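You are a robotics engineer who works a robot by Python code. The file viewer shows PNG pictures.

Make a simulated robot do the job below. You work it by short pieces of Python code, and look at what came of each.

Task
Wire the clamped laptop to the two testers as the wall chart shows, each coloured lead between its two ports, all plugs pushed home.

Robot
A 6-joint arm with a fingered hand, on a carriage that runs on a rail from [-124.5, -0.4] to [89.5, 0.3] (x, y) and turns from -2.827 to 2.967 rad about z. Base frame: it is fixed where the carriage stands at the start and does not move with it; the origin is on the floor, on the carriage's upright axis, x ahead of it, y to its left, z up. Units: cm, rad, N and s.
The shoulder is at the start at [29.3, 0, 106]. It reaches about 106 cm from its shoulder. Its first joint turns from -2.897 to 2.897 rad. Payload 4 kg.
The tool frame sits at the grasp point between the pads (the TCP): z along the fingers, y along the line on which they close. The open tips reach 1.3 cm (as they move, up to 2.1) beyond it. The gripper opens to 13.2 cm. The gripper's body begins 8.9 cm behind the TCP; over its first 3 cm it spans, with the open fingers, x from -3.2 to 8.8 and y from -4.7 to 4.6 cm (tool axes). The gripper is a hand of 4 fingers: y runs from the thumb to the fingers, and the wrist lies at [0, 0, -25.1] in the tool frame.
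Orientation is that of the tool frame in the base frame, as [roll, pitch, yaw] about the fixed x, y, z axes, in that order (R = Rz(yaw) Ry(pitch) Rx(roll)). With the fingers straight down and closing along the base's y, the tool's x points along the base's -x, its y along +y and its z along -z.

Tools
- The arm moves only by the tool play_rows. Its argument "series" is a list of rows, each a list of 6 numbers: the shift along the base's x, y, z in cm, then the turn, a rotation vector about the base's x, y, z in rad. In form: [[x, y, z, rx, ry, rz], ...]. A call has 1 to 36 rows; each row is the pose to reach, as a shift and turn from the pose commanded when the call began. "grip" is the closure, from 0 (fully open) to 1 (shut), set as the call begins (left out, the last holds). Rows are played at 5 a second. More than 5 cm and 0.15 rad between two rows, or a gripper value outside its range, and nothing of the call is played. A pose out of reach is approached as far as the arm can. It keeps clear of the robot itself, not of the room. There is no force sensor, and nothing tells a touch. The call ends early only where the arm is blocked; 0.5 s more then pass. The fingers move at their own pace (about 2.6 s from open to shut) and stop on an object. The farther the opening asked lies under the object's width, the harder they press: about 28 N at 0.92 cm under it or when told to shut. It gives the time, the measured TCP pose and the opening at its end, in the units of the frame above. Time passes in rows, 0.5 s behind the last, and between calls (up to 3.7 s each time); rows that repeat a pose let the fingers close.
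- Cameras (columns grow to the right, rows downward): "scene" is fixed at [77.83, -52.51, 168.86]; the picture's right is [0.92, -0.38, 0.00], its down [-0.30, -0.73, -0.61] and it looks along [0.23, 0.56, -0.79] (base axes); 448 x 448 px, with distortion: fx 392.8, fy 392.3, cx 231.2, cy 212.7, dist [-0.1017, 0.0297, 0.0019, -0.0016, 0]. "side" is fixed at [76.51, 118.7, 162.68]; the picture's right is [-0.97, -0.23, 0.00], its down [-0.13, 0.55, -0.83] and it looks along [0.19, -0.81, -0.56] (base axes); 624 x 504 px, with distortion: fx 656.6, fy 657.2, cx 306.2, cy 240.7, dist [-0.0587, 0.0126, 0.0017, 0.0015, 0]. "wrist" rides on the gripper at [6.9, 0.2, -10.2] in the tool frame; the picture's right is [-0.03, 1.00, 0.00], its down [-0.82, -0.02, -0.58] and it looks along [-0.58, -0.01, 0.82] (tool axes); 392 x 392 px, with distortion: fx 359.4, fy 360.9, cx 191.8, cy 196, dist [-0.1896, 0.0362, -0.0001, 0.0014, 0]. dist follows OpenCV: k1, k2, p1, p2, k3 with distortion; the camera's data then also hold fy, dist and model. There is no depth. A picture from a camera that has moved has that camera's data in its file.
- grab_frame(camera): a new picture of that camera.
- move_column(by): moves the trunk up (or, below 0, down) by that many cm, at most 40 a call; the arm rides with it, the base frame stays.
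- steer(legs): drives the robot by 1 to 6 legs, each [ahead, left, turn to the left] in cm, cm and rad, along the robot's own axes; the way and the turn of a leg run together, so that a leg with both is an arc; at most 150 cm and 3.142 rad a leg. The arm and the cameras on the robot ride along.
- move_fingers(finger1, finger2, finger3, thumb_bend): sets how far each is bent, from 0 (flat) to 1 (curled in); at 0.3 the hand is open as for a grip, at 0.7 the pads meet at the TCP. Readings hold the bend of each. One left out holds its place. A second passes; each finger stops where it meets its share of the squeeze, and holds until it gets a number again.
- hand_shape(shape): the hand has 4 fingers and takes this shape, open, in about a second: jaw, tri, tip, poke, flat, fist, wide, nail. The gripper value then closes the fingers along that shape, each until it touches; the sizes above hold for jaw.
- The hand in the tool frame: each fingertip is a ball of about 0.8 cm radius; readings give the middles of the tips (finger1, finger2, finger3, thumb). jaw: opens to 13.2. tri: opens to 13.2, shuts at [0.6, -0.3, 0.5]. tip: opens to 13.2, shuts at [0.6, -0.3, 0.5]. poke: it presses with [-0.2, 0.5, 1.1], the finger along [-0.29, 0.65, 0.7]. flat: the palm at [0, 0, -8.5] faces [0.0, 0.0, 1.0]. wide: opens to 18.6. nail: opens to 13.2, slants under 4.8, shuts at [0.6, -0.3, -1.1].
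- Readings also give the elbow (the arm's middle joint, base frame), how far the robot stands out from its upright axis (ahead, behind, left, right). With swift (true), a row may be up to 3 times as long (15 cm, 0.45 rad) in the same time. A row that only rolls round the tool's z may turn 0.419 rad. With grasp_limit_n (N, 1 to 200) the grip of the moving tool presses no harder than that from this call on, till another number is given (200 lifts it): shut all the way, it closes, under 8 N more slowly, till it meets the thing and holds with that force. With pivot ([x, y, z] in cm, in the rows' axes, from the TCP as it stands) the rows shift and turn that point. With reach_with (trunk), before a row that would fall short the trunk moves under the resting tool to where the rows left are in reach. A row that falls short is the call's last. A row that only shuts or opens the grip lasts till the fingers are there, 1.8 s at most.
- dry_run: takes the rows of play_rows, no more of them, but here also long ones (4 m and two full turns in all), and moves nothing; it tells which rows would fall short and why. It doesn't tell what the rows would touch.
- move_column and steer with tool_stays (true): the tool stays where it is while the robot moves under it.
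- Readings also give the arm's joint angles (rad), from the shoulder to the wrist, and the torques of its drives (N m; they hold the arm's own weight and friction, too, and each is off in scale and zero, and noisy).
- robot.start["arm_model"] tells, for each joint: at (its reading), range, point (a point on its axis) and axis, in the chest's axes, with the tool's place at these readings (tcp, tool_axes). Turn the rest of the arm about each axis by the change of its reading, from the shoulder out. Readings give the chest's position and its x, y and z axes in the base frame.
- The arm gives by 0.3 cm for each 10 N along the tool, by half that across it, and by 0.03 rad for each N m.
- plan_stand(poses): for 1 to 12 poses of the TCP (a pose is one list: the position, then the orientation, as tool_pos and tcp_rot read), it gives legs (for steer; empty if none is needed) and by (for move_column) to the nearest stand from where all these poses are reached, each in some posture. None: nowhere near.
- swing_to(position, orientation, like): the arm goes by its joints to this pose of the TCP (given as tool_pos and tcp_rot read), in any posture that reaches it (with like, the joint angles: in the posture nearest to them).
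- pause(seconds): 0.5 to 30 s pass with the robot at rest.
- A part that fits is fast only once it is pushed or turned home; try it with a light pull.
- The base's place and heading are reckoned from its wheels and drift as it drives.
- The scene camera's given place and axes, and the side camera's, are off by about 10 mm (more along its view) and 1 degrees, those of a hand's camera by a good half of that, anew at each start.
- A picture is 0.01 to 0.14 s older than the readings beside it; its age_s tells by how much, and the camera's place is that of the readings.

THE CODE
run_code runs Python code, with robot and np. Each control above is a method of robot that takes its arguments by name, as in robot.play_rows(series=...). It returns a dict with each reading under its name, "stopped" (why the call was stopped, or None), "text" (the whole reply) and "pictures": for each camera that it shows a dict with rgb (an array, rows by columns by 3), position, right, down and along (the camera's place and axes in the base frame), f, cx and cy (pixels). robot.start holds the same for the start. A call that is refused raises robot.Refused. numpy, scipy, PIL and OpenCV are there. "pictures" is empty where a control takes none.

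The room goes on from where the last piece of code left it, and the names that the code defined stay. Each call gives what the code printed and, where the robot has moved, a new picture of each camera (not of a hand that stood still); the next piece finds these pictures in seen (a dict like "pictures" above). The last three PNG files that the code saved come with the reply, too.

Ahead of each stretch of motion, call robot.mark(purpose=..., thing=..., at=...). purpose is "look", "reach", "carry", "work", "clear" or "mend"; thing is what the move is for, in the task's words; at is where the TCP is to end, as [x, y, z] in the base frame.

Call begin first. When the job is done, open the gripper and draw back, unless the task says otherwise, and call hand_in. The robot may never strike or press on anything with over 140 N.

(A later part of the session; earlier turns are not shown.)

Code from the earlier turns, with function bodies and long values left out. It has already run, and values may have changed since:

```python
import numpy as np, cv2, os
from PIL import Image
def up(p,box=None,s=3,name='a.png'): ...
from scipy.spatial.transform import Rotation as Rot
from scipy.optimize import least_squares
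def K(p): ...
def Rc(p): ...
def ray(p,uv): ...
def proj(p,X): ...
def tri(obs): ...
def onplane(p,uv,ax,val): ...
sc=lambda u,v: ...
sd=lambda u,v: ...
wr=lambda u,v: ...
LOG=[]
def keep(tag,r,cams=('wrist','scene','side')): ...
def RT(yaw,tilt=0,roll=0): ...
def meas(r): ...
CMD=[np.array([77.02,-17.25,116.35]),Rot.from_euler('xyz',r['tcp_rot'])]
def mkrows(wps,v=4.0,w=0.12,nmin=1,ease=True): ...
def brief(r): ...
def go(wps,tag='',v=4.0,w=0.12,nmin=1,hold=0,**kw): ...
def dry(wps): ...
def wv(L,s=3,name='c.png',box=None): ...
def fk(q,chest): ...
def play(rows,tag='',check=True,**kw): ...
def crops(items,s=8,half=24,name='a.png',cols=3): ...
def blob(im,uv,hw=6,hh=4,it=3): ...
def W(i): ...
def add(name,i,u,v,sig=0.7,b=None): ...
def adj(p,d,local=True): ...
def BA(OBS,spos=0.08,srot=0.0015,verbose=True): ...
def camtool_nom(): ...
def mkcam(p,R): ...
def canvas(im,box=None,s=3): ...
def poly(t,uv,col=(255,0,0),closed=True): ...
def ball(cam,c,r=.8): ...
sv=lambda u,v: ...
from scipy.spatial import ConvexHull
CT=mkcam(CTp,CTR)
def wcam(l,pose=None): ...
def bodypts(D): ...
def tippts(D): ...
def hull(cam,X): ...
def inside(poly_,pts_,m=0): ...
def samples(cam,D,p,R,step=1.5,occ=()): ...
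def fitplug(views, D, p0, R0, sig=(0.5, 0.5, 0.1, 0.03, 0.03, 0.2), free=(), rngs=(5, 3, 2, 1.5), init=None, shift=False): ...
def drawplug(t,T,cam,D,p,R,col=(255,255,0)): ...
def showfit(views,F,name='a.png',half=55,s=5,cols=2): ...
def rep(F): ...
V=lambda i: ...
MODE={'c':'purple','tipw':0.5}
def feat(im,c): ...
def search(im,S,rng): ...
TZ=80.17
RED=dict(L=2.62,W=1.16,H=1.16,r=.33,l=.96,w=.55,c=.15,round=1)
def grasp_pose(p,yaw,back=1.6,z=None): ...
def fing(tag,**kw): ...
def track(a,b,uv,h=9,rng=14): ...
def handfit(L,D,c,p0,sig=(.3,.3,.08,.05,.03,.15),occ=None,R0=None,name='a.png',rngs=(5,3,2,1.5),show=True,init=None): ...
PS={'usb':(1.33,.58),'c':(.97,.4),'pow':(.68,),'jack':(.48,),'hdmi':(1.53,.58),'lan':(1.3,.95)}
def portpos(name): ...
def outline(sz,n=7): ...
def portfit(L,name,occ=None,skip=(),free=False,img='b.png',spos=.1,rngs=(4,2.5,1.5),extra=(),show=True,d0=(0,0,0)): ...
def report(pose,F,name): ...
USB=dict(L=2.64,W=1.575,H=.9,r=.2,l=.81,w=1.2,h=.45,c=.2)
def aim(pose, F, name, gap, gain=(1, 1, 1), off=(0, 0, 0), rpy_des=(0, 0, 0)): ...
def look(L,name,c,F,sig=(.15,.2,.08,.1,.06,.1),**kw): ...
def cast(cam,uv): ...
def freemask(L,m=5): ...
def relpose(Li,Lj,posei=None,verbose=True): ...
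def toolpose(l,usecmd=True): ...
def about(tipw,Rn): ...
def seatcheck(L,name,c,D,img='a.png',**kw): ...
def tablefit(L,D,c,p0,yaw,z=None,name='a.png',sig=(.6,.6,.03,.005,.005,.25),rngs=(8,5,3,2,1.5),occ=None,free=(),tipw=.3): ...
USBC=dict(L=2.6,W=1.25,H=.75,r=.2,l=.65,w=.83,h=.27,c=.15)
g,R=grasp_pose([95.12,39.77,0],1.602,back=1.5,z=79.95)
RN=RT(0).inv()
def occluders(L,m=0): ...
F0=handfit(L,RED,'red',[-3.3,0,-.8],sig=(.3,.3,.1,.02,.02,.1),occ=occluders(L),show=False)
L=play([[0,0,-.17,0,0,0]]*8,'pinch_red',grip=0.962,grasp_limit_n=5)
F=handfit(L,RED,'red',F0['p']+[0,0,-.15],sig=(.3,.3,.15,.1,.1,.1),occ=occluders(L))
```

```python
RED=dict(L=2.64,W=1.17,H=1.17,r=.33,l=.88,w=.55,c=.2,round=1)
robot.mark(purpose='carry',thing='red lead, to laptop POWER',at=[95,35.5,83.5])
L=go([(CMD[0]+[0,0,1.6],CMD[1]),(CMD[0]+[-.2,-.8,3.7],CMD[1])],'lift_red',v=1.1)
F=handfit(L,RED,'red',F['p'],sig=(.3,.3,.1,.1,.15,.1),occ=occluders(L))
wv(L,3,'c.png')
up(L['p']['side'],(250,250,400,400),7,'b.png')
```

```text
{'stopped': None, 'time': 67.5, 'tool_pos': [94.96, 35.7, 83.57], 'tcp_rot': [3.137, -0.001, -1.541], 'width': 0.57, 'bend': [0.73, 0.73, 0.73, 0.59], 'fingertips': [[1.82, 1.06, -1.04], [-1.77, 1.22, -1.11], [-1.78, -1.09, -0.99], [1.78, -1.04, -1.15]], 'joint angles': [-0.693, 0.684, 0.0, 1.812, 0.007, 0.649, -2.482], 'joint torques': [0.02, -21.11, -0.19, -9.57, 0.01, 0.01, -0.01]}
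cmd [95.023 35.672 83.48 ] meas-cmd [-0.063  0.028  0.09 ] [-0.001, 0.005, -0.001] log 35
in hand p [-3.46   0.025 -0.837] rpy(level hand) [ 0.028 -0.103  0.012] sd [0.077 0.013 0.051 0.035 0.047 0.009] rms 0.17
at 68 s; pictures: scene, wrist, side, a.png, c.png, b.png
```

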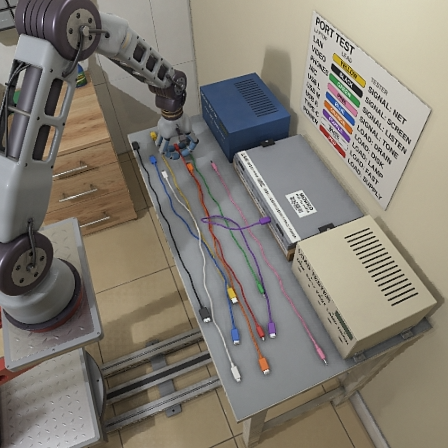

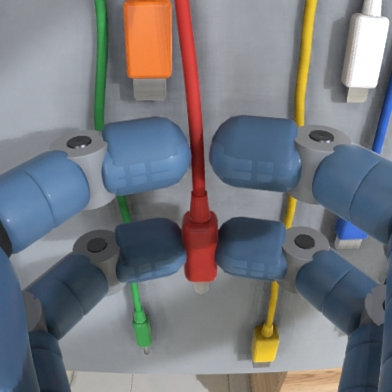

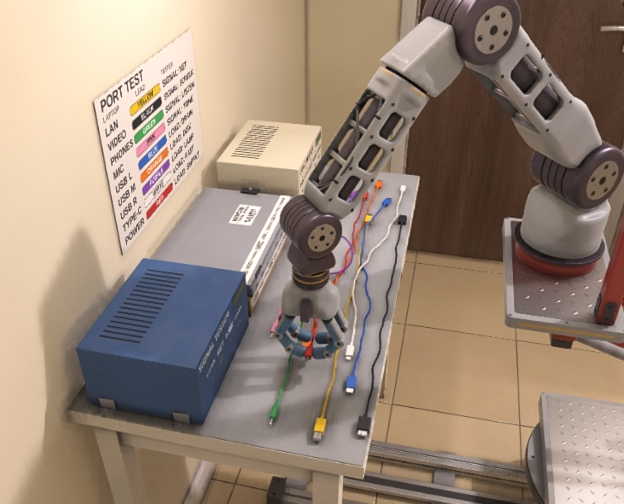

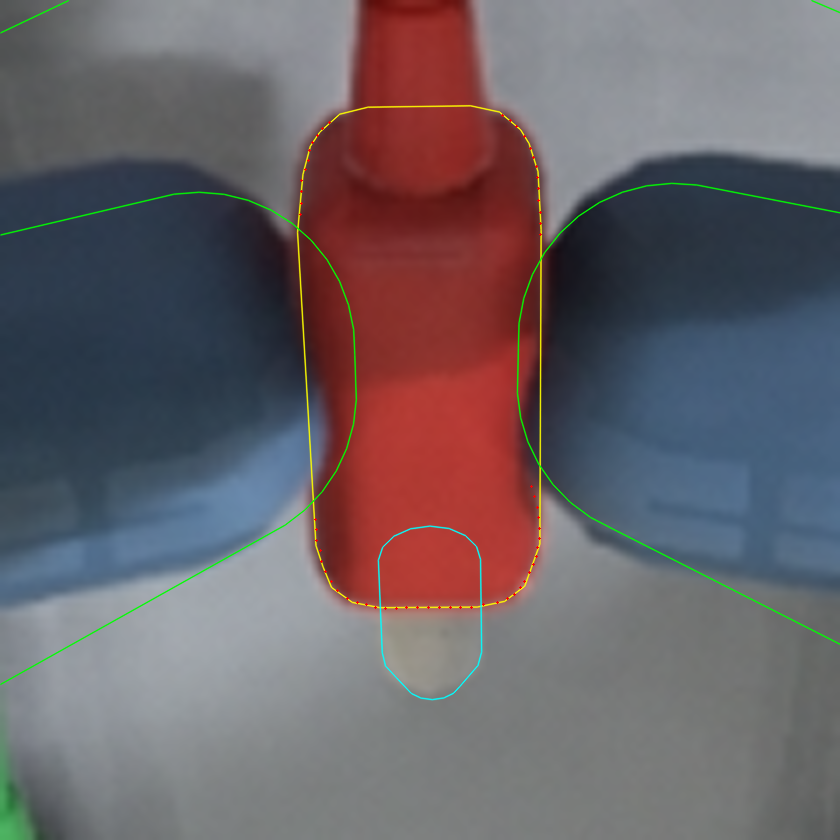

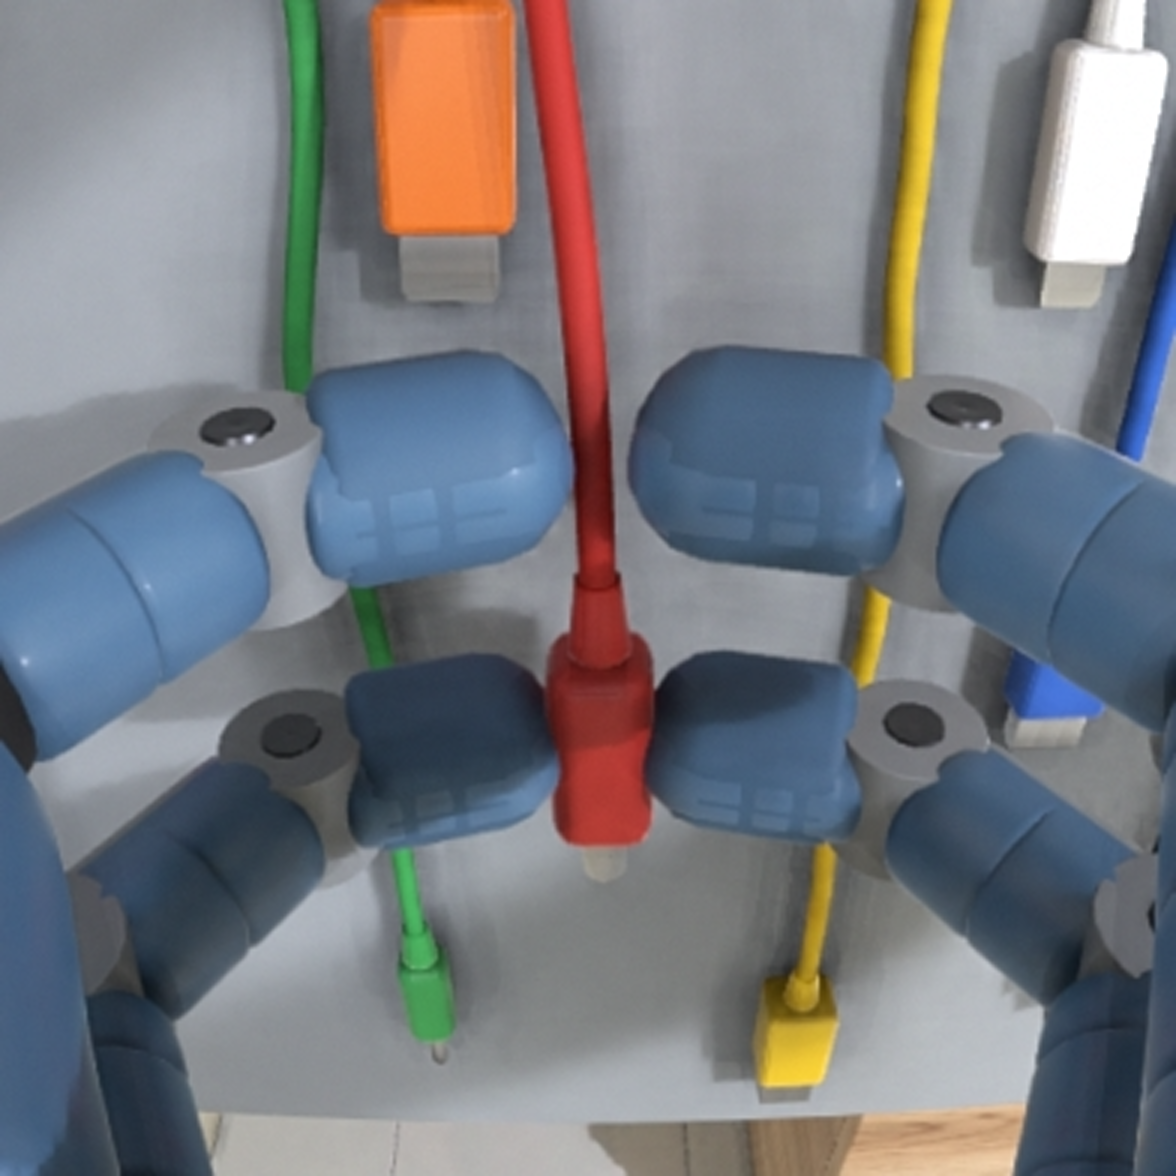

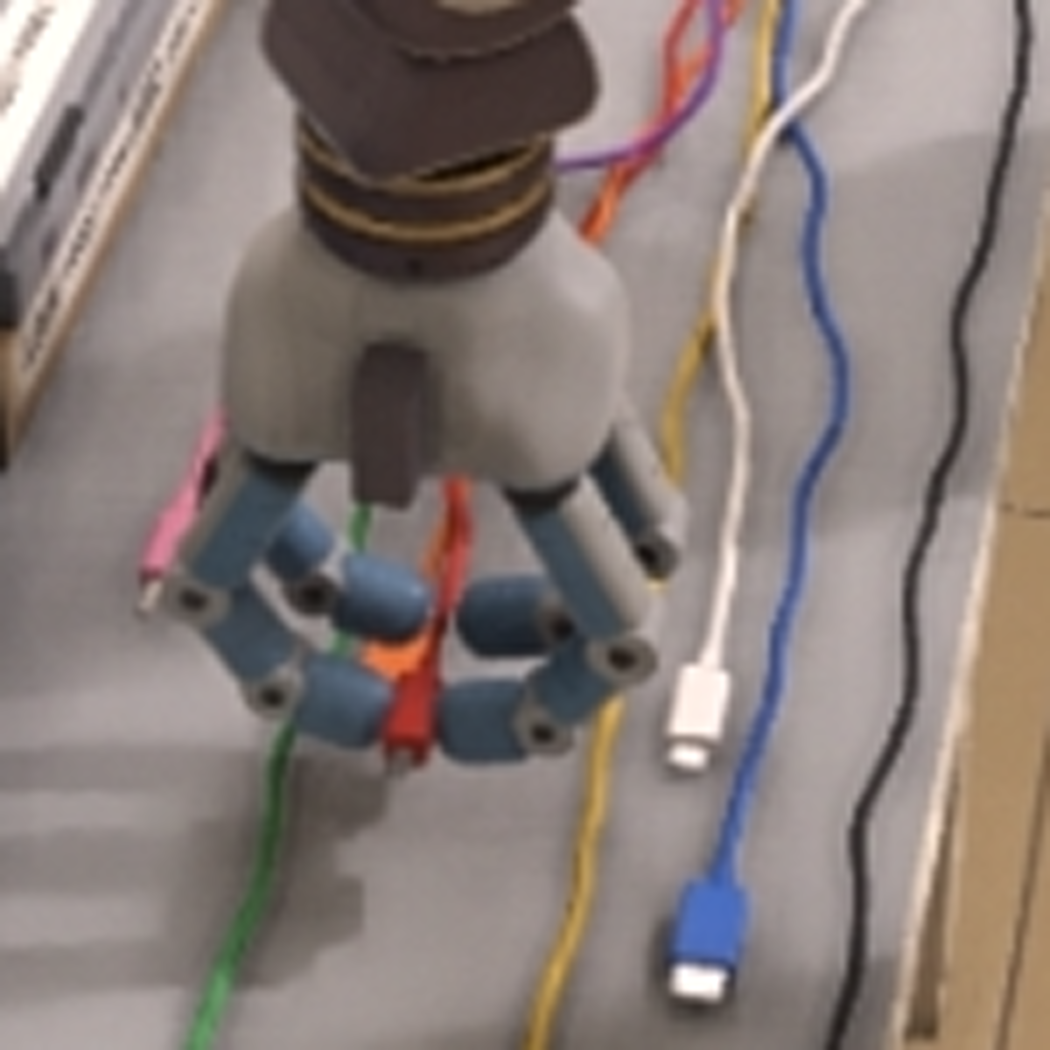

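```python
robot.mark(purpose='carry',thing='red lead, to laptop POWER',at=[103.35,-6.05,84.45])
L=go([([95.3,33,86.3],RT(1.35)),([97,24,89],RT(.55)),([99.5,8,90],RT(.05)),([102,-4,88.3],RT(0)),([103.35,-6.05,84.45],RT(0))],'pre_red',v=3.2,grip=1.0,grasp_limit_n=200)
pose,F=look(L,'POWER','red',F,sig=(.2,.2,.1,.15,.15,.1))
wv(L,3,'c.png')
```

```text
{'stopped': None, 'time': 72.5, 'tool_pos': [103.24, -6.12, 84.45], 'tcp_rot': [3.14, 0.004, -3.135], 'width': 0.0, 'bend': [0.75, 0.73, 0.73, 0.63], 'fingertips': [[1.84, 0.67, -1.0], [-1.78, 1.12, -1.06], [-1.77, -1.11, -1.0], [1.74, -0.51, -0.89]], 'joint angles': [0.122, 0.6, 0.0, 1.955, 0.005, 0.583, -1.702], 'joint torques': [-0.72, -19.89, -0.33, -8.37, -0.04, -0.14, 0.01]}
cmd [103.35  -6.05  84.45] meas-cmd [-0.11 -0.07  0.  ] [0.002, -0.004, 0.007] log 36
in hand p [-3.51   0.002 -0.979] rpy(level hand) [-0.002 -0.24   0.004] sd [0.058 0.012 0.044 0.039 0.076 0.01 ] rms 0.22
port fit: tool [103.234  -6.053  84.451] shift [ 0.01   0.086 -0.08 ] sd [0.055 0.017 0.043] rot [ 0.  0. -0.] dsize [-0.003  0.   ] n 24 rms 0.33
tip - port [-1.136  0.023  0.416] plug rpy [ 0.    -0.244  0.009] body front - face -1.99
at 74 s; pictures: scene, wrist, side, a.png, b.png, c.png
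```

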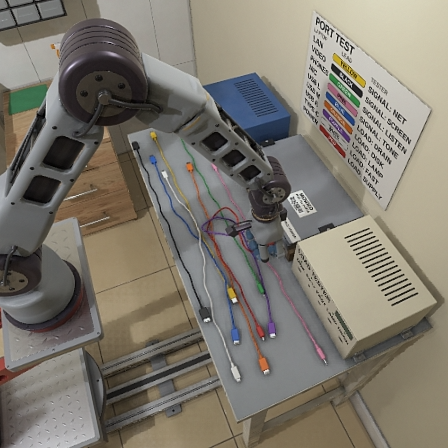

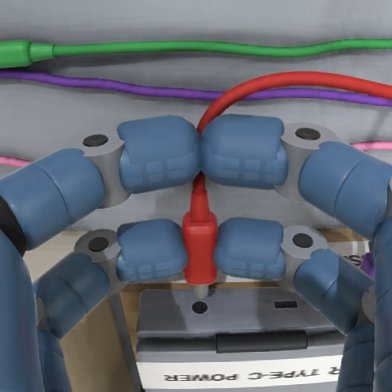

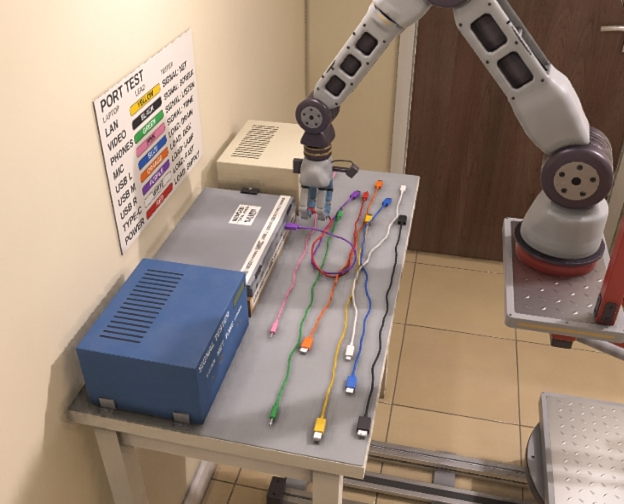

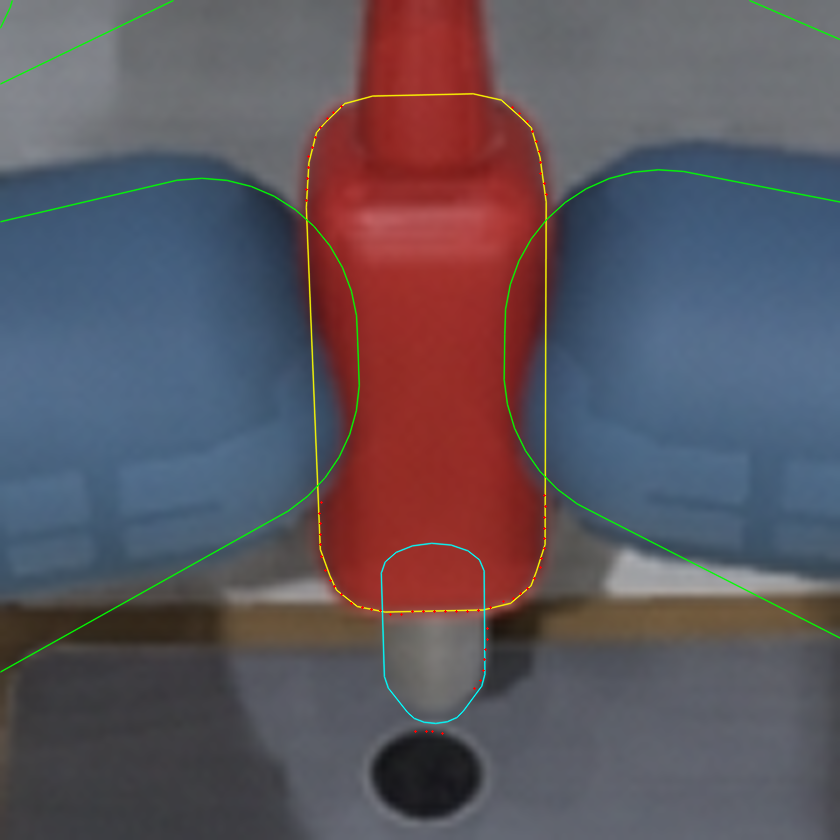

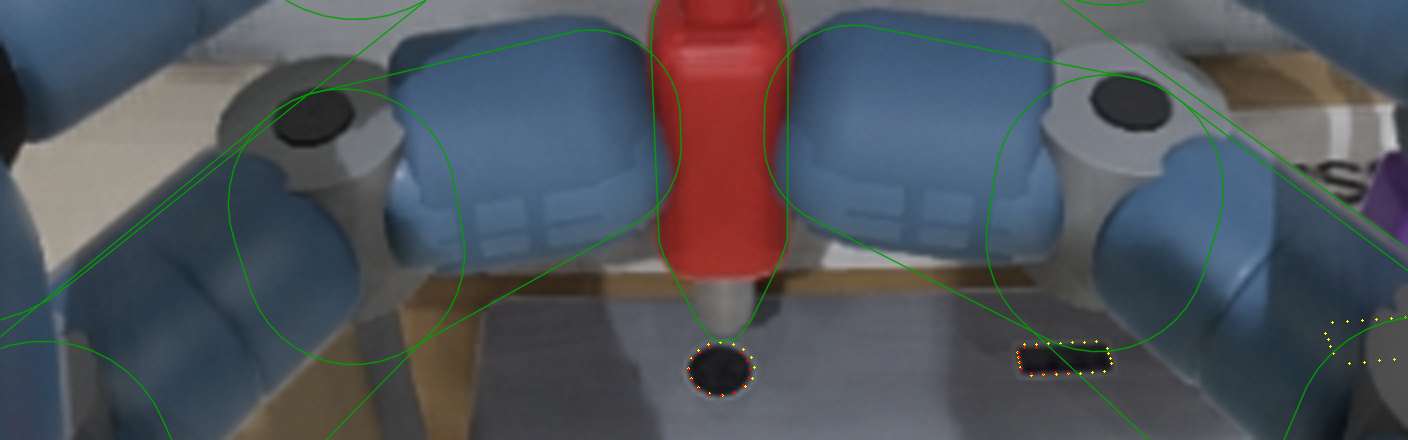

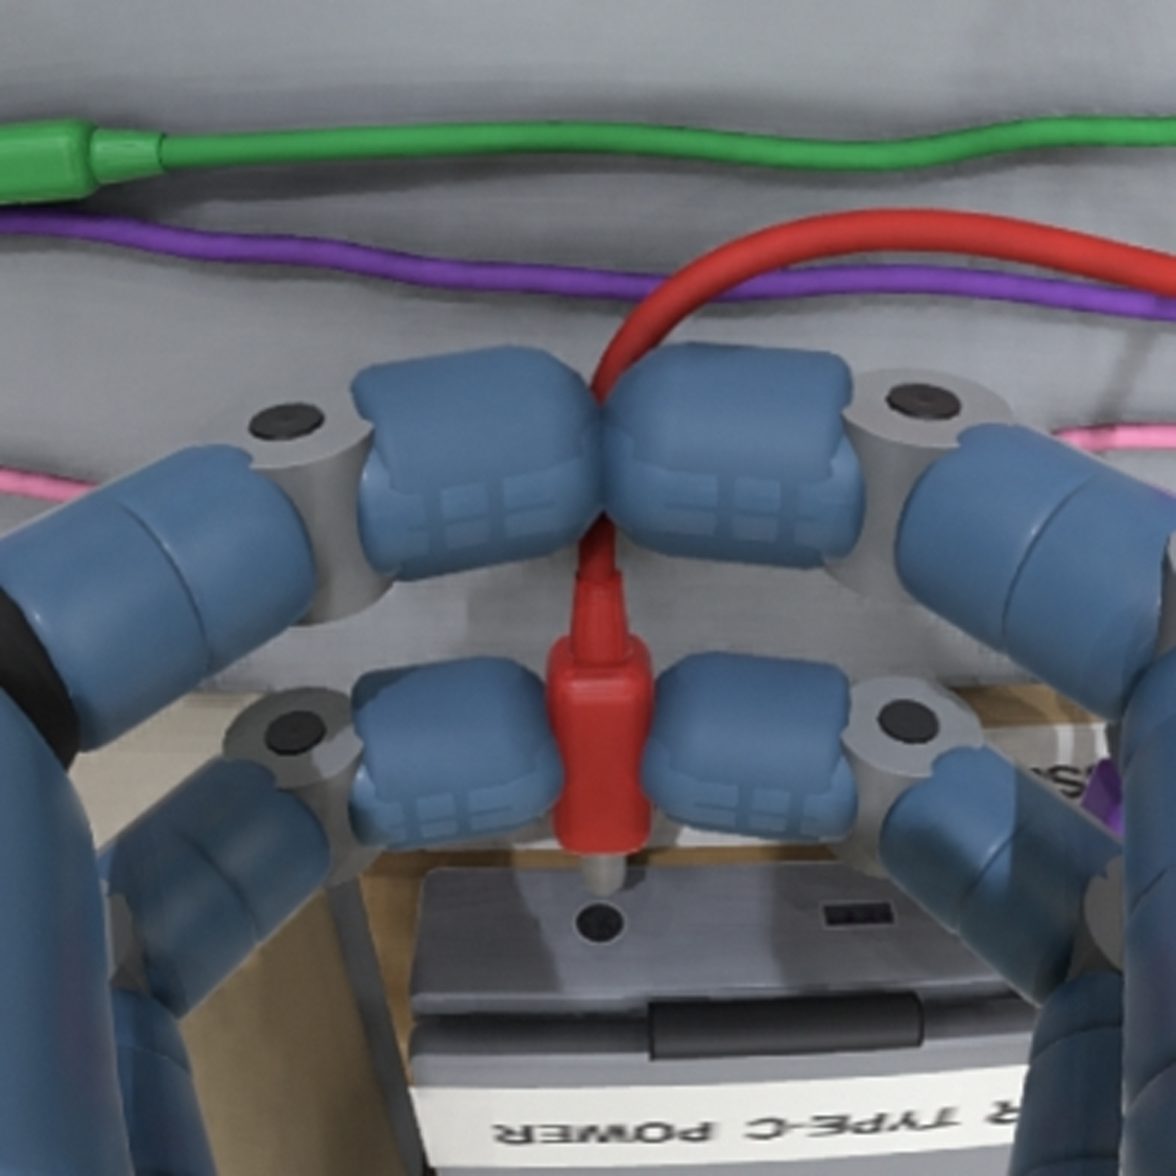

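```python
def strip(items,box,s=8,name='a.png',gain=1.):
    tiles=[]
    for im in items:
        t,T=canvas(im,box,s);t=np.clip(t*gain,0,255).astype(np.uint8)
        for v in range((box[1]//10+1)*10,box[3],10):
            y=int(T([0,v])[0,1]);cv2.line(t,(0,y),(14,y),(255,255,0),1);cv2.putText(t,str(v),(16,y+4),0,.4,(255,255,0),1)
        tiles.append(t)
    Image.fromarray(np.hstack(tiles)).save(name)
strip([W(i)['rgb'] for i in (33,35,36)],(172,180,228,320),8,'a.png',1.3)
up(L['p']['side'],(280,180,360,260),12,'b.png')
up(L['p']['scene'],(215,205,305,295),11,'c.png')
```

```text
at 74 s; pictures: a.png, b.png, c.png
```

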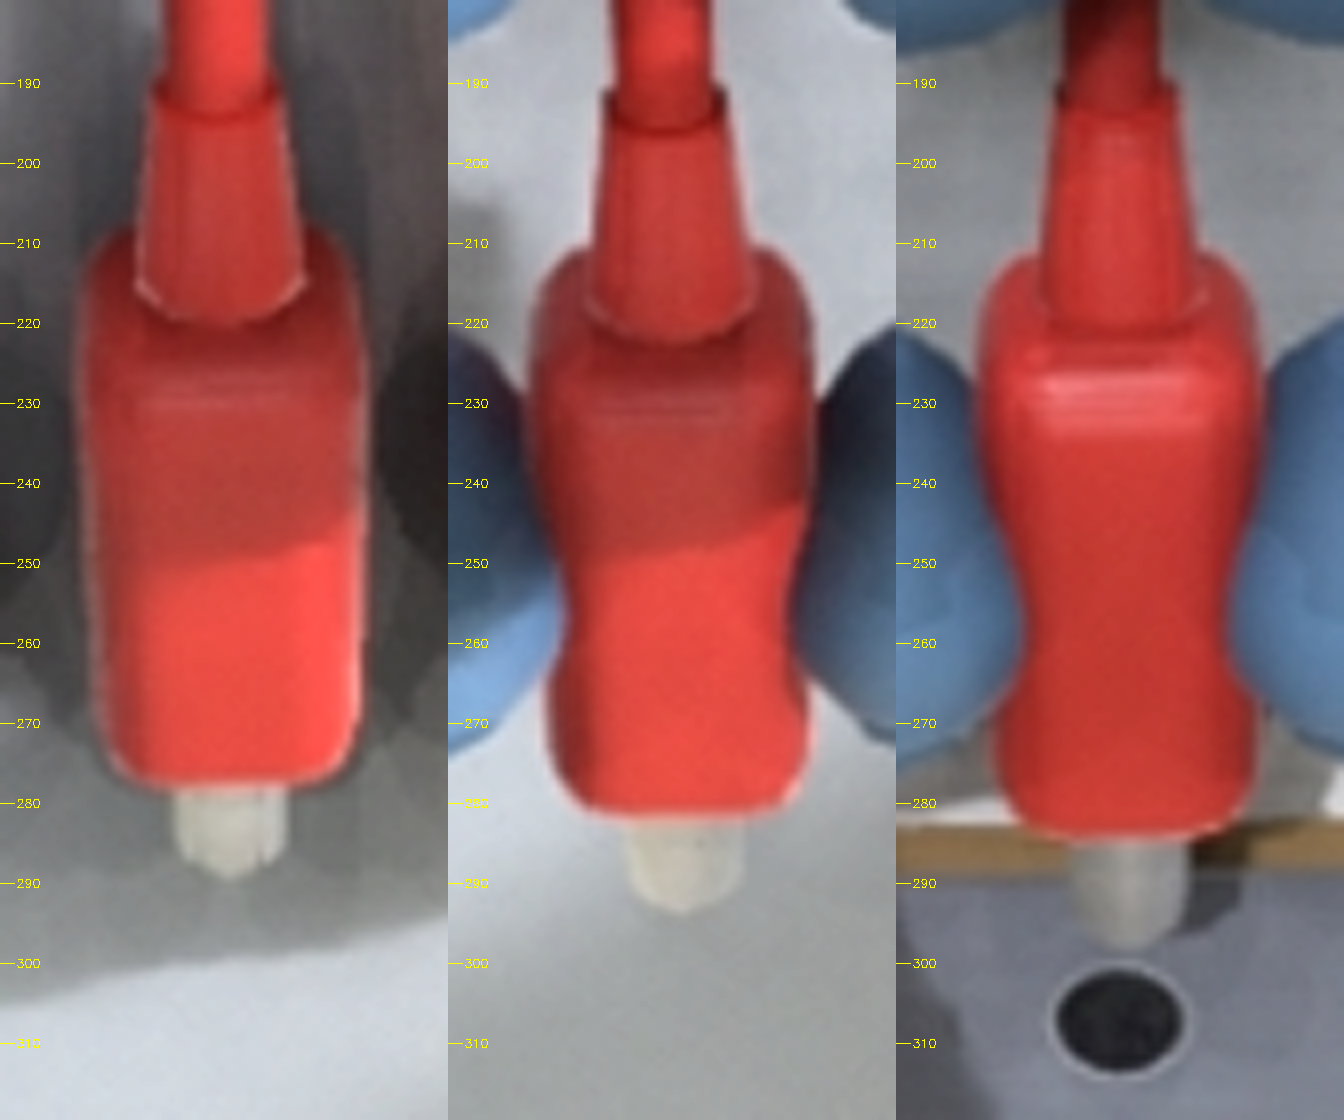

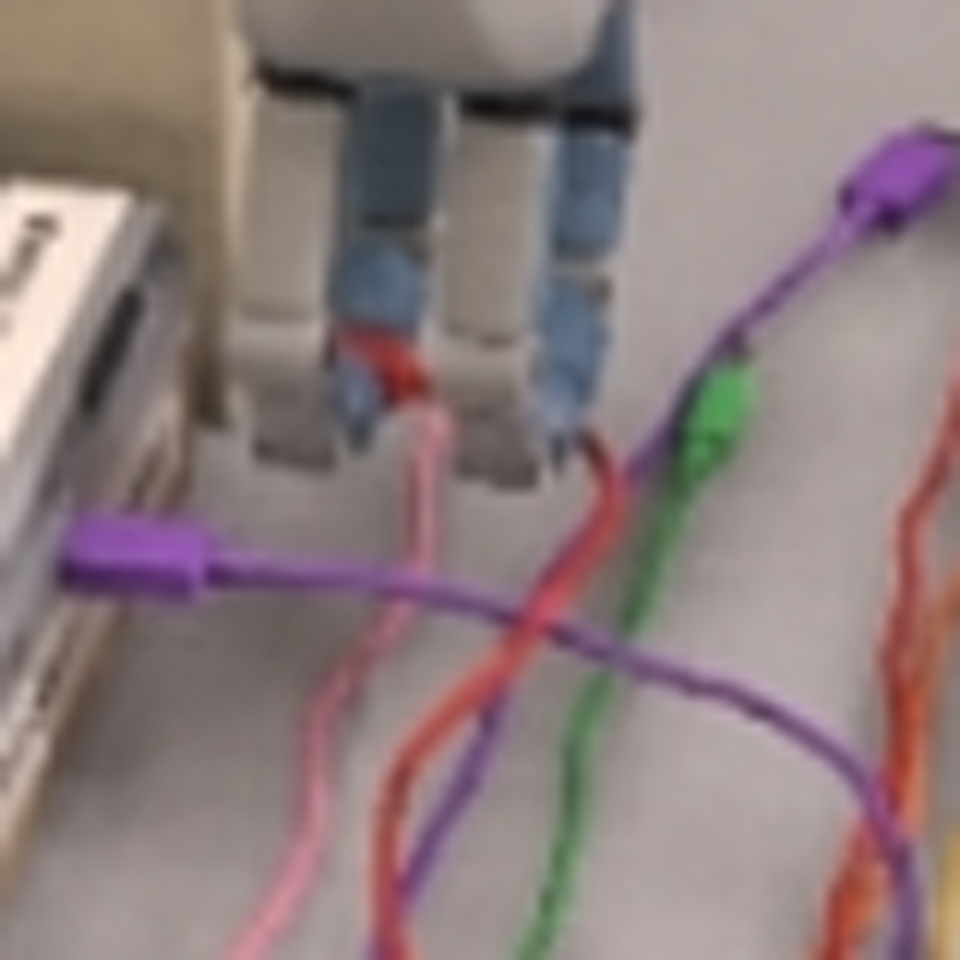

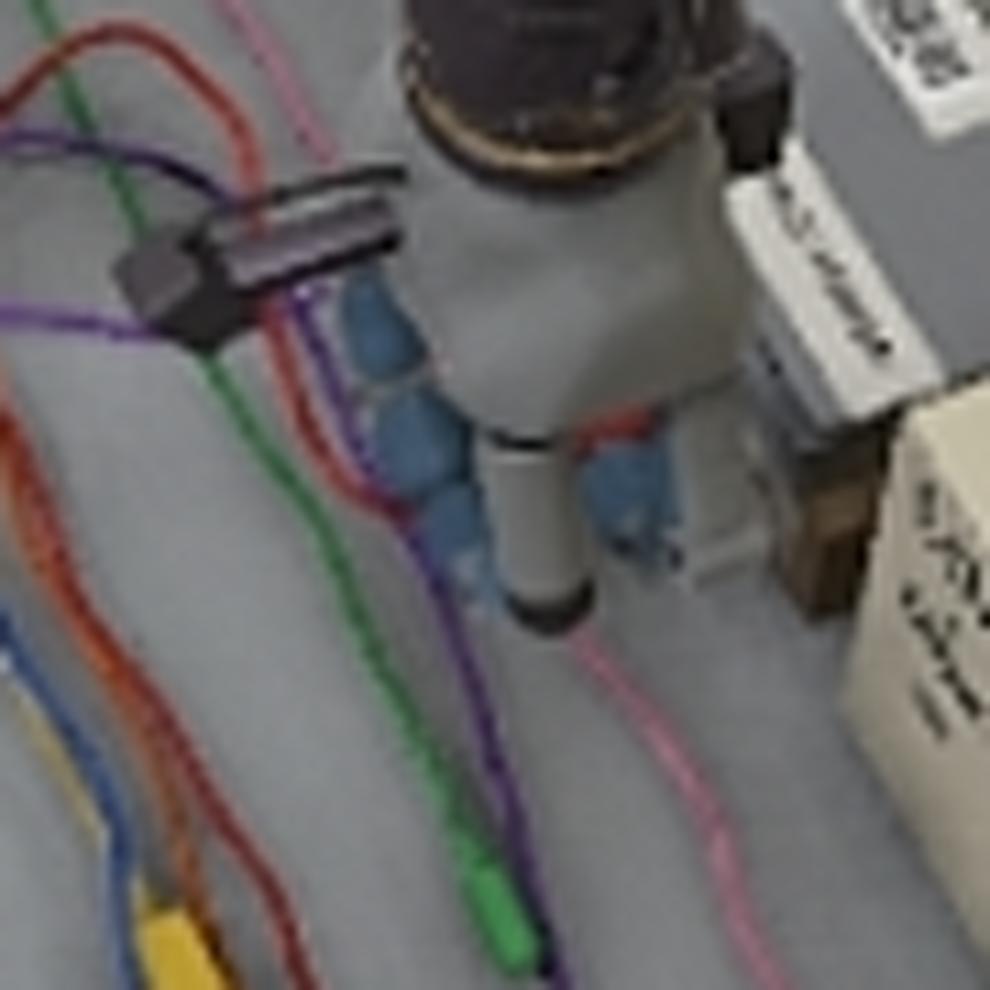

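```python
def LMZ(D): return np.array([.27,.36,D['H']/2-.3*D['r'],(.17 if D.get('round') and D['w']>.5 else .1 if D.get('round') else D['h']/2-.04),-D['H']/2+.3*D['r']])
def lmcal(D,p,R,vs):
    # marks: relief rear top, relief/body joint, body front, tip end, body bottom rear
    X=[]
    for v,z in zip(vs,LMZ(D)):
        if v is None: X.append(np.nan);continue
        X.append(least_squares(lambda x:proj(CT,p+R.apply([x[0],0,z]))[0,1]-v,[0.]).x[0])
    D['lm']=np.array(X);print('marks x',D['lm'])
def lmfit(L,F,c,vs,zp,szp=.07,sv=(.6,.6,.4,.6,.8),refit=True):
    D=F['D'];e=(RT(0)*F['R']).as_euler('xyz');k=[i for i,v in enumerate(vs) if v is not None and np.isfinite(D['lm'][i])]
    X=np.stack([D['lm'],0*D['lm'],LMZ(D)],1)[k]
    def st(x): return np.array([x[0],F['p'][1],x[1]]),RN*Rot.from_euler('xyz',[e[0],x[2],e[2]])
    def res(x):
        p,R=st(x);ax=R.apply([1,0,0]);zz=p[2]+ax[2]*(-1.8-p[0])/ax[0]
        return np.r_[(proj(CT,p+R.apply(X))[:,1]-np.array([vs[i] for i in k]))/np.array(sv)[k],(zz-zp)/szp,x[2]/.5]
    s=least_squares(res,[F['p'][0],F['p'][2],e[1]]);p,R=st(s.x);print('marks: p',p,'pitch %.3f'%s.x[2],'res',s.fun,'sd',np.sqrt(np.diag(np.linalg.inv(s.jac.T@s.jac))))
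    if refit: return handfit(L,D,c,p,sig=(.01,.2,.01,.15,.003,.1),occ=occluders(L),R0=R,rngs=(3,2,1.5))
    return dict(F,p=p,R=R)
p33=toolpose(LOG[33]);z33=p33[0][2]-(TZ+RED['H']/2);print(z33)
F0=handfit(LOG[33],RED,'red',[-3.3,0,z33],sig=(.3,.3,.03,.005,.005,.1),occ=occluders(LOG[33]),show=False)
lmcal(RED,F0['p'],F0['R'],[194.5,219.7,278.3,289.5,208.5])
F35=lmfit(LOG[35],F,'red',[196.2,222.3,281.7,293.7,210],-.85,refit=False)
F=lmfit(L,F,'red',[193.3,221.2,284.3,298,211.2],-.82)
PS['pow']=(.64,);PS['c']=(.94,.38)
pose=portfit(L,'POWER');report(pose,F,'POWER')
```

```text
-0.7625766535523013
in hand p [-3.279 -0.003 -0.754] rpy(level hand) [ 0.    -0.001  0.008] sd [0.03  0.014 0.026 0.005 0.005 0.008] rms 0.27
marks x [-3.609 -2.689 -0.056  0.943 -2.498]
Traceback (most recent call last):
  File "code50", line 23, in <module>
    F35=lmfit(LOG[35],F,'red',[196.2,222.3,281.7,293.7,210],-.85,refit=False)
  File "code50", line 11, in lmfit
    D=F['D'];e=(RT(0)*F['R']).as_euler('xyz');k=[i for i,v in enumerate(vs) if v is not None and np.isfinite(D['lm'][i])]
                                                                                                             ~^^^^^^
KeyError: 'lm'
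at 74 s; pictures: none, as the robot has not moved
```

```python
F['D']=RED
F35=lmfit(LOG[35],F,'red',[196.2,222.3,281.7,293.7,210],-.85,refit=False)
F=lmfit(L,F,'red',[193.3,221.2,284.3,298,211.2],-.82)
PS['pow']=(.64,);PS['c']=(.94,.38)
pose=portfit(L,'POWER');report(pose,F,'POWER')
def rep(F): print({k:round(float(v),3) for k,v in F['D'].items() if k!='lm'},'p',F['p'],'rpy',F['R'].as_euler('xyz'),'sd',F['sd'][:6],'rms %.2f'%F['rms'])
```

```text
marks: p [-3.299  0.002 -0.913] pitch -0.025 res [ 0.034 -0.759  0.113 -0.454  1.266 -0.364 -0.051] sd [0.061 0.053 0.011]
marks: p [-3.353  0.002 -1.029] pitch -0.113 res [ 0.911 -1.375 -0.144  0.032  0.761 -0.471 -0.226] sd [0.055 0.048 0.012]
in hand p [-3.358  0.    -1.035] rpy(level hand) [ 0.002 -0.113  0.005] sd [0.008 0.017 0.009 0.054 0.003 0.012] rms 0.24
port fit: tool [103.23   -6.039  84.433] shift [ 0.006  0.1   -0.097] sd [0.052 0.014 0.041] rot [ 0.  0. -0.] dsize [-0.001  0.   ] n 26 rms 0.24
tip - port [-1.272  0.036  0.343] plug rpy [ 0.004 -0.117  0.01 ] body front - face -2.15
at 74 s; pictures: a.png, b.png
```

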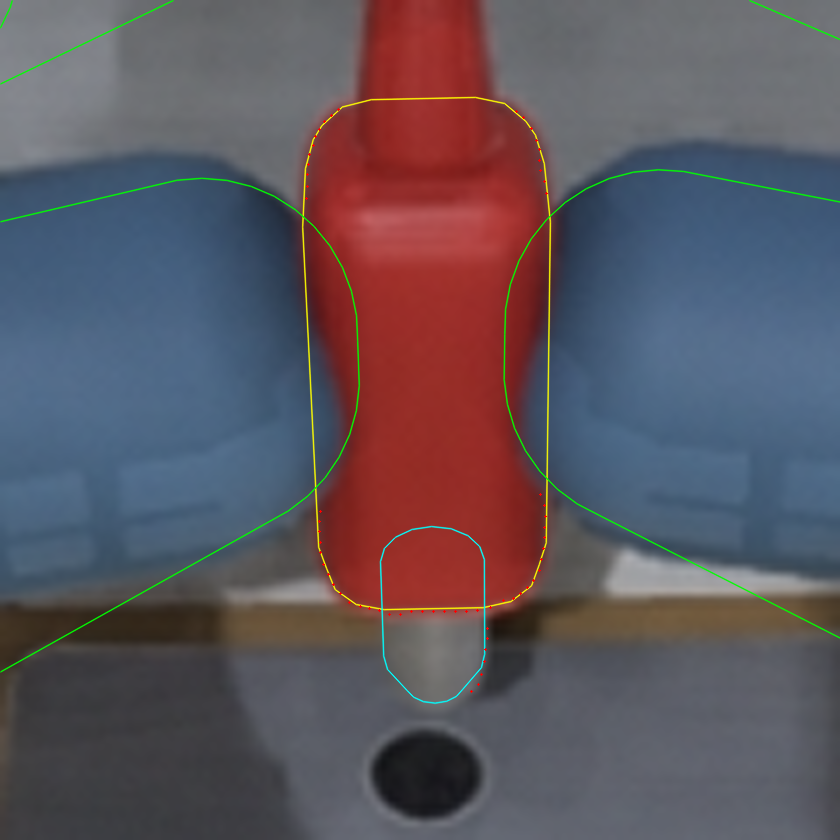

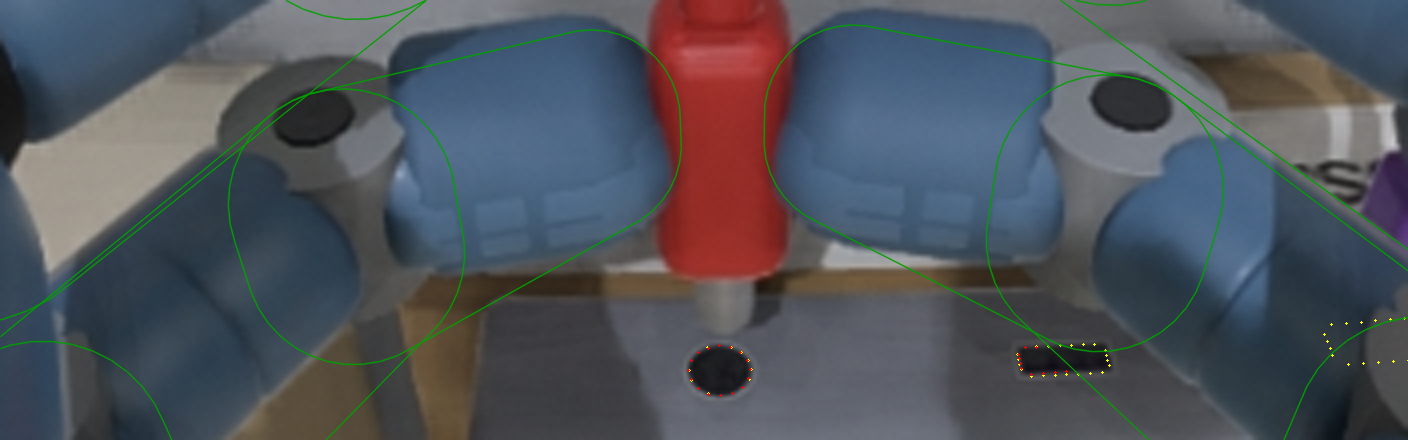

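```python
F['D']=dict(RED,l=.94)
tgt=aim(pose,F,'POWER',.3,gain=(0,.7,1),off=(0,0,.05));print(tgt[0]-CMD[0])
robot.mark(purpose='work',thing='red plug into laptop POWER',at=[105.3,-6.05,84.4])
L=go([tgt],'near_red',nmin=3)
F=handfit(L,F['D'],'red',F['p'],sig=(.03,.2,.02,.15,.01,.1),occ=occluders(L),R0=F['R'],rngs=(3,2,1.5))
th=hull(CT,F['R'].apply(np.vstack([tippts(F['D']),bodypts(F['D'])]))+F['p'])[0]
pose2=relpose(LOG[36],L,pose);report(pose2,F,'POWER')
pose=portfit(L,'POWER',extra=[th]);report(pose,F,'POWER')
strip([W(36)['rgb'],L['p']['wrist']['rgb']],(172,180,228,320),8,'c.png',1.3)
```

```text
[0.832 0.007 0.053]
{'stopped': None, 'time': 76.3, 'tool_pos': [104.1, -5.98, 84.42], 'tcp_rot': [-3.14, -0.076, 3.128], 'width': 0.0, 'bend': [0.75, 0.73, 0.73, 0.63], 'fingertips': [[1.84, 0.67, -1.0], [-1.78, 1.12, -1.06], [-1.77, -1.11, -1.0], [1.74, -0.51, -0.89]], 'joint angles': [0.113, 0.644, 0.0, 1.862, -0.014, 0.712, -1.662], 'joint torques': [-0.02, -20.88, -0.19, -8.75, 0.01, -0.08, -0.01]}
cmd [104.182  -6.043  84.503] meas-cmd [-0.082  0.063 -0.083] [-0.001, -0.006, -0.003] log 37
in hand p [-3.362 -0.004 -1.04 ] rpy(level hand) [-0.    -0.114  0.005] sd [0.017 0.014 0.017 0.045 0.009 0.009] rms 0.19
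pic move [ 0.827  0.045 -0.014] [-0.003  0.077 -0.017] | read move [0.863 0.088 0.058] [-0.003  0.08  -0.018] n 2294 rms 0.78
tip - port [-0.305  0.009  0.008] plug rpy [-0.001 -0.041 -0.006] body front - face -1.24
port fit: tool [104.022  -5.976  84.518] shift [-0.065  0.075 -0.07 ] sd [0.073 0.014 0.066] rot [-0.  0.  0.] dsize [0. 0.] n 11 rms 0.18
tip - port [-0.337  0.024  0.095] plug rpy [-0.001 -0.038 -0.007] body front - face -1.28
at 78 s; pictures: scene, wrist, side, a.png, b.png, c.png
```

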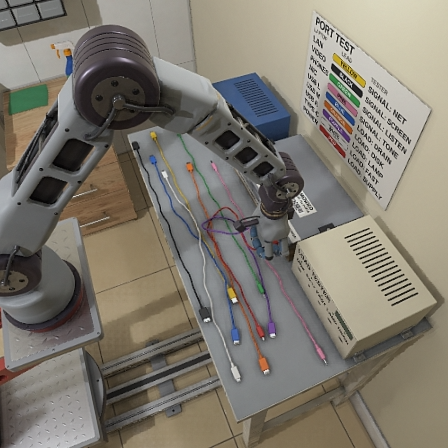

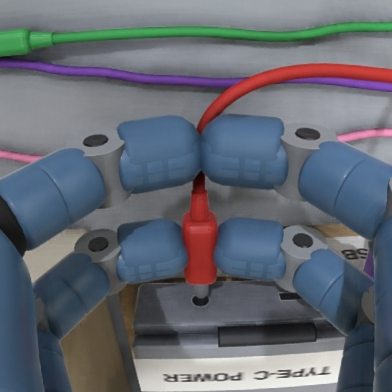

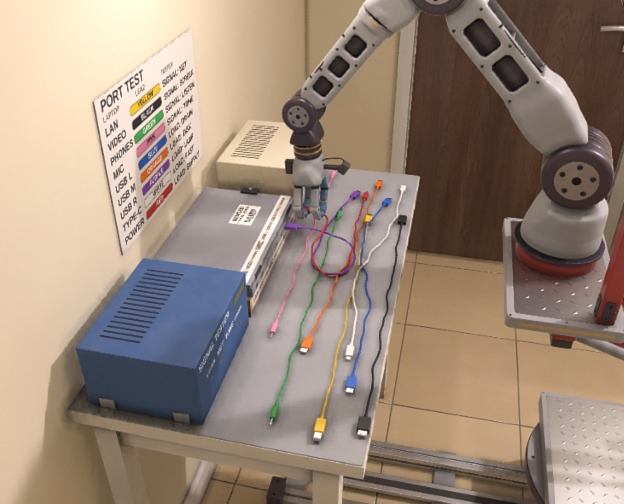

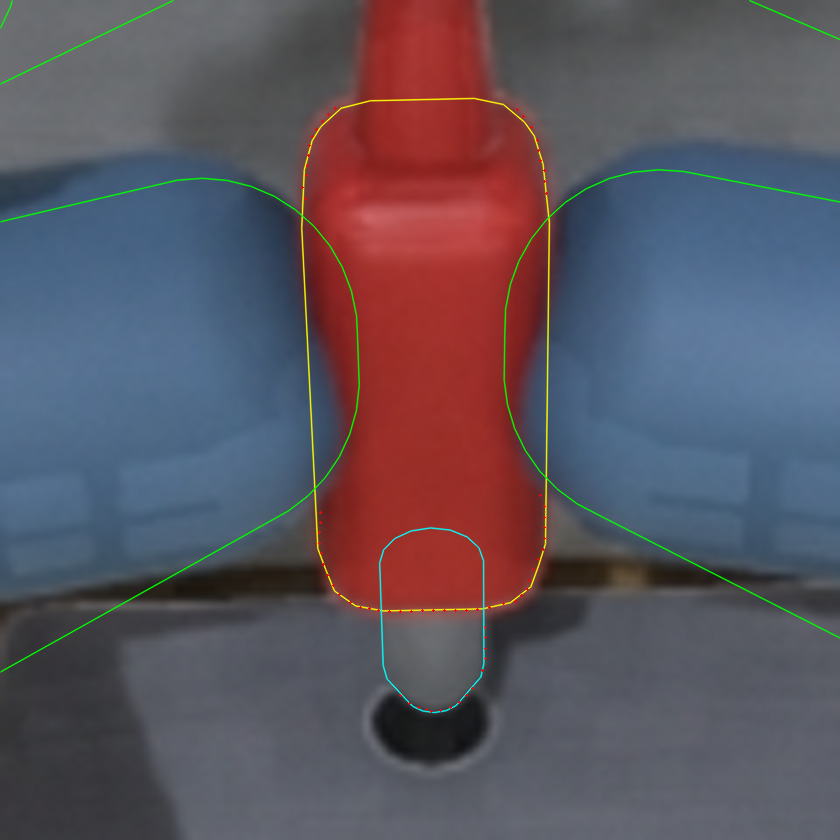

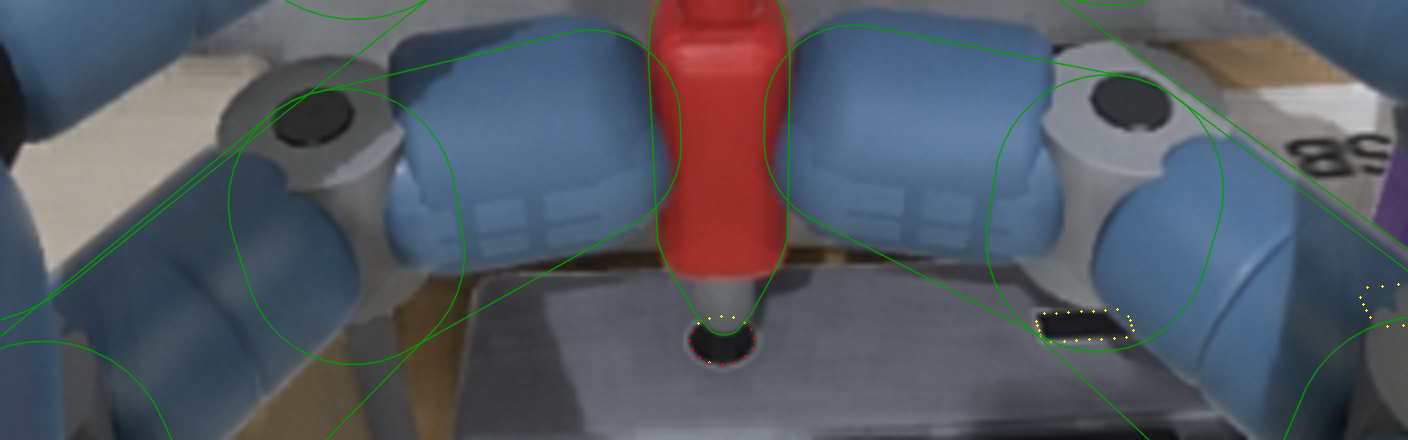

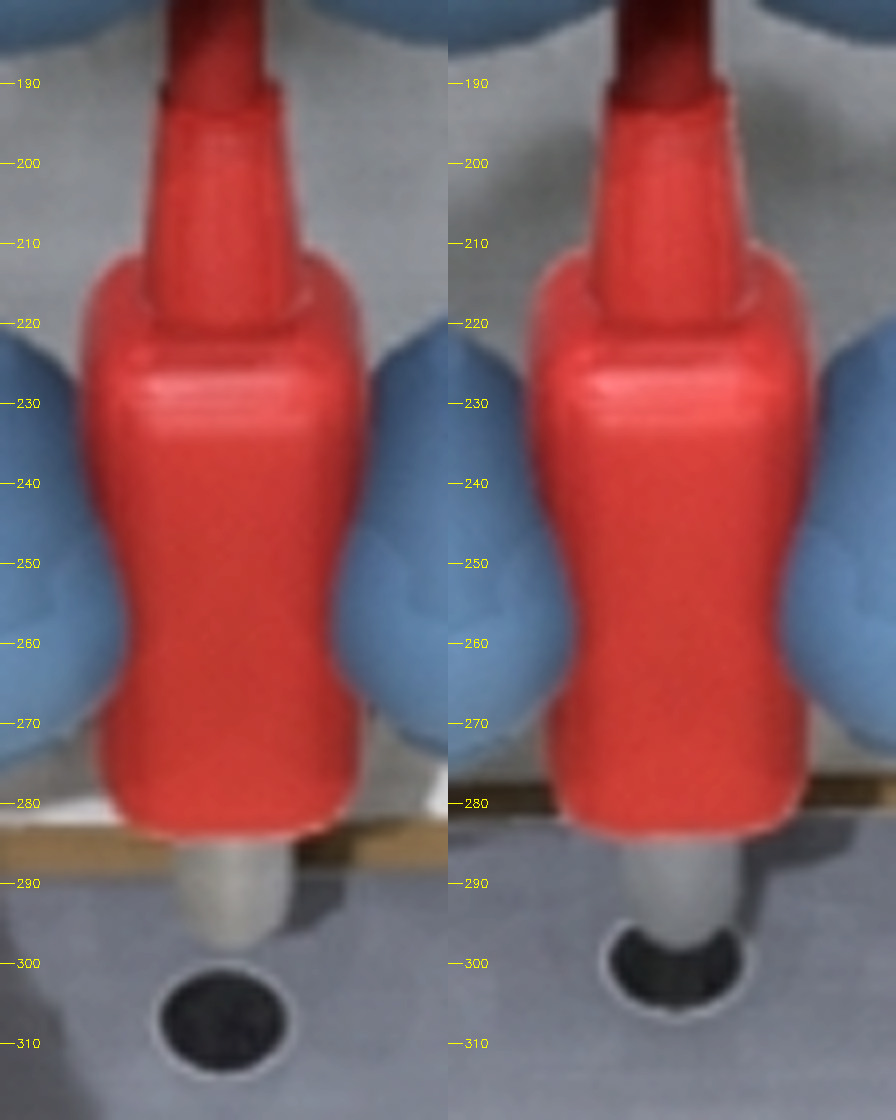

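```python
def push(d,tag,dy=0,dz=0,step=.25,**kw):
    n=max(1,int(np.ceil(abs(d)/step)));return play([[d*(i+1)/n,dy,dz,0,0,0] for i in range(n)],tag,**kw)
def st(Ls,name='c.png',box=(165,180,235,320)): strip([l['p']['wrist']['rgb'] for l in Ls],box,7,name,1.3)
L=push(1.0,'in_red',dy=-.01,dz=-.02)
relpose(LOG[37],L,pose);st([LOG[37],L])
```

```text
{'stopped': None, 'time': 83.9, 'tool_pos': [104.97, -5.94, 84.41], 'tcp_rot': [-3.141, -0.077, 3.128], 'width': 0.0, 'bend': [0.75, 0.73, 0.73, 0.63], 'fingertips': [[1.84, 0.67, -1.0], [-1.78, 1.12, -1.06], [-1.77, -1.11, -1.0], [1.74, -0.51, -0.89]], 'joint angles': [0.112, 0.66, 0.0, 1.833, -0.012, 0.728, -1.66], 'joint torques': [-0.75, -22.7, 0.0, -13.6, 0.15, -1.41, -0.08]}
cmd [105.182  -6.053  84.483] meas-cmd [-0.212  0.113 -0.073] [-0.0, -0.005, -0.003] log 38
pic move [ 0.77  -0.007 -0.146] [0.001 0.002 0.   ] | read move [ 0.784  0.073 -0.19 ] [ 0.     0.002 -0.001] n 2197 rms 0.72
at 84 s; pictures: scene, wrist, side, c.png
```

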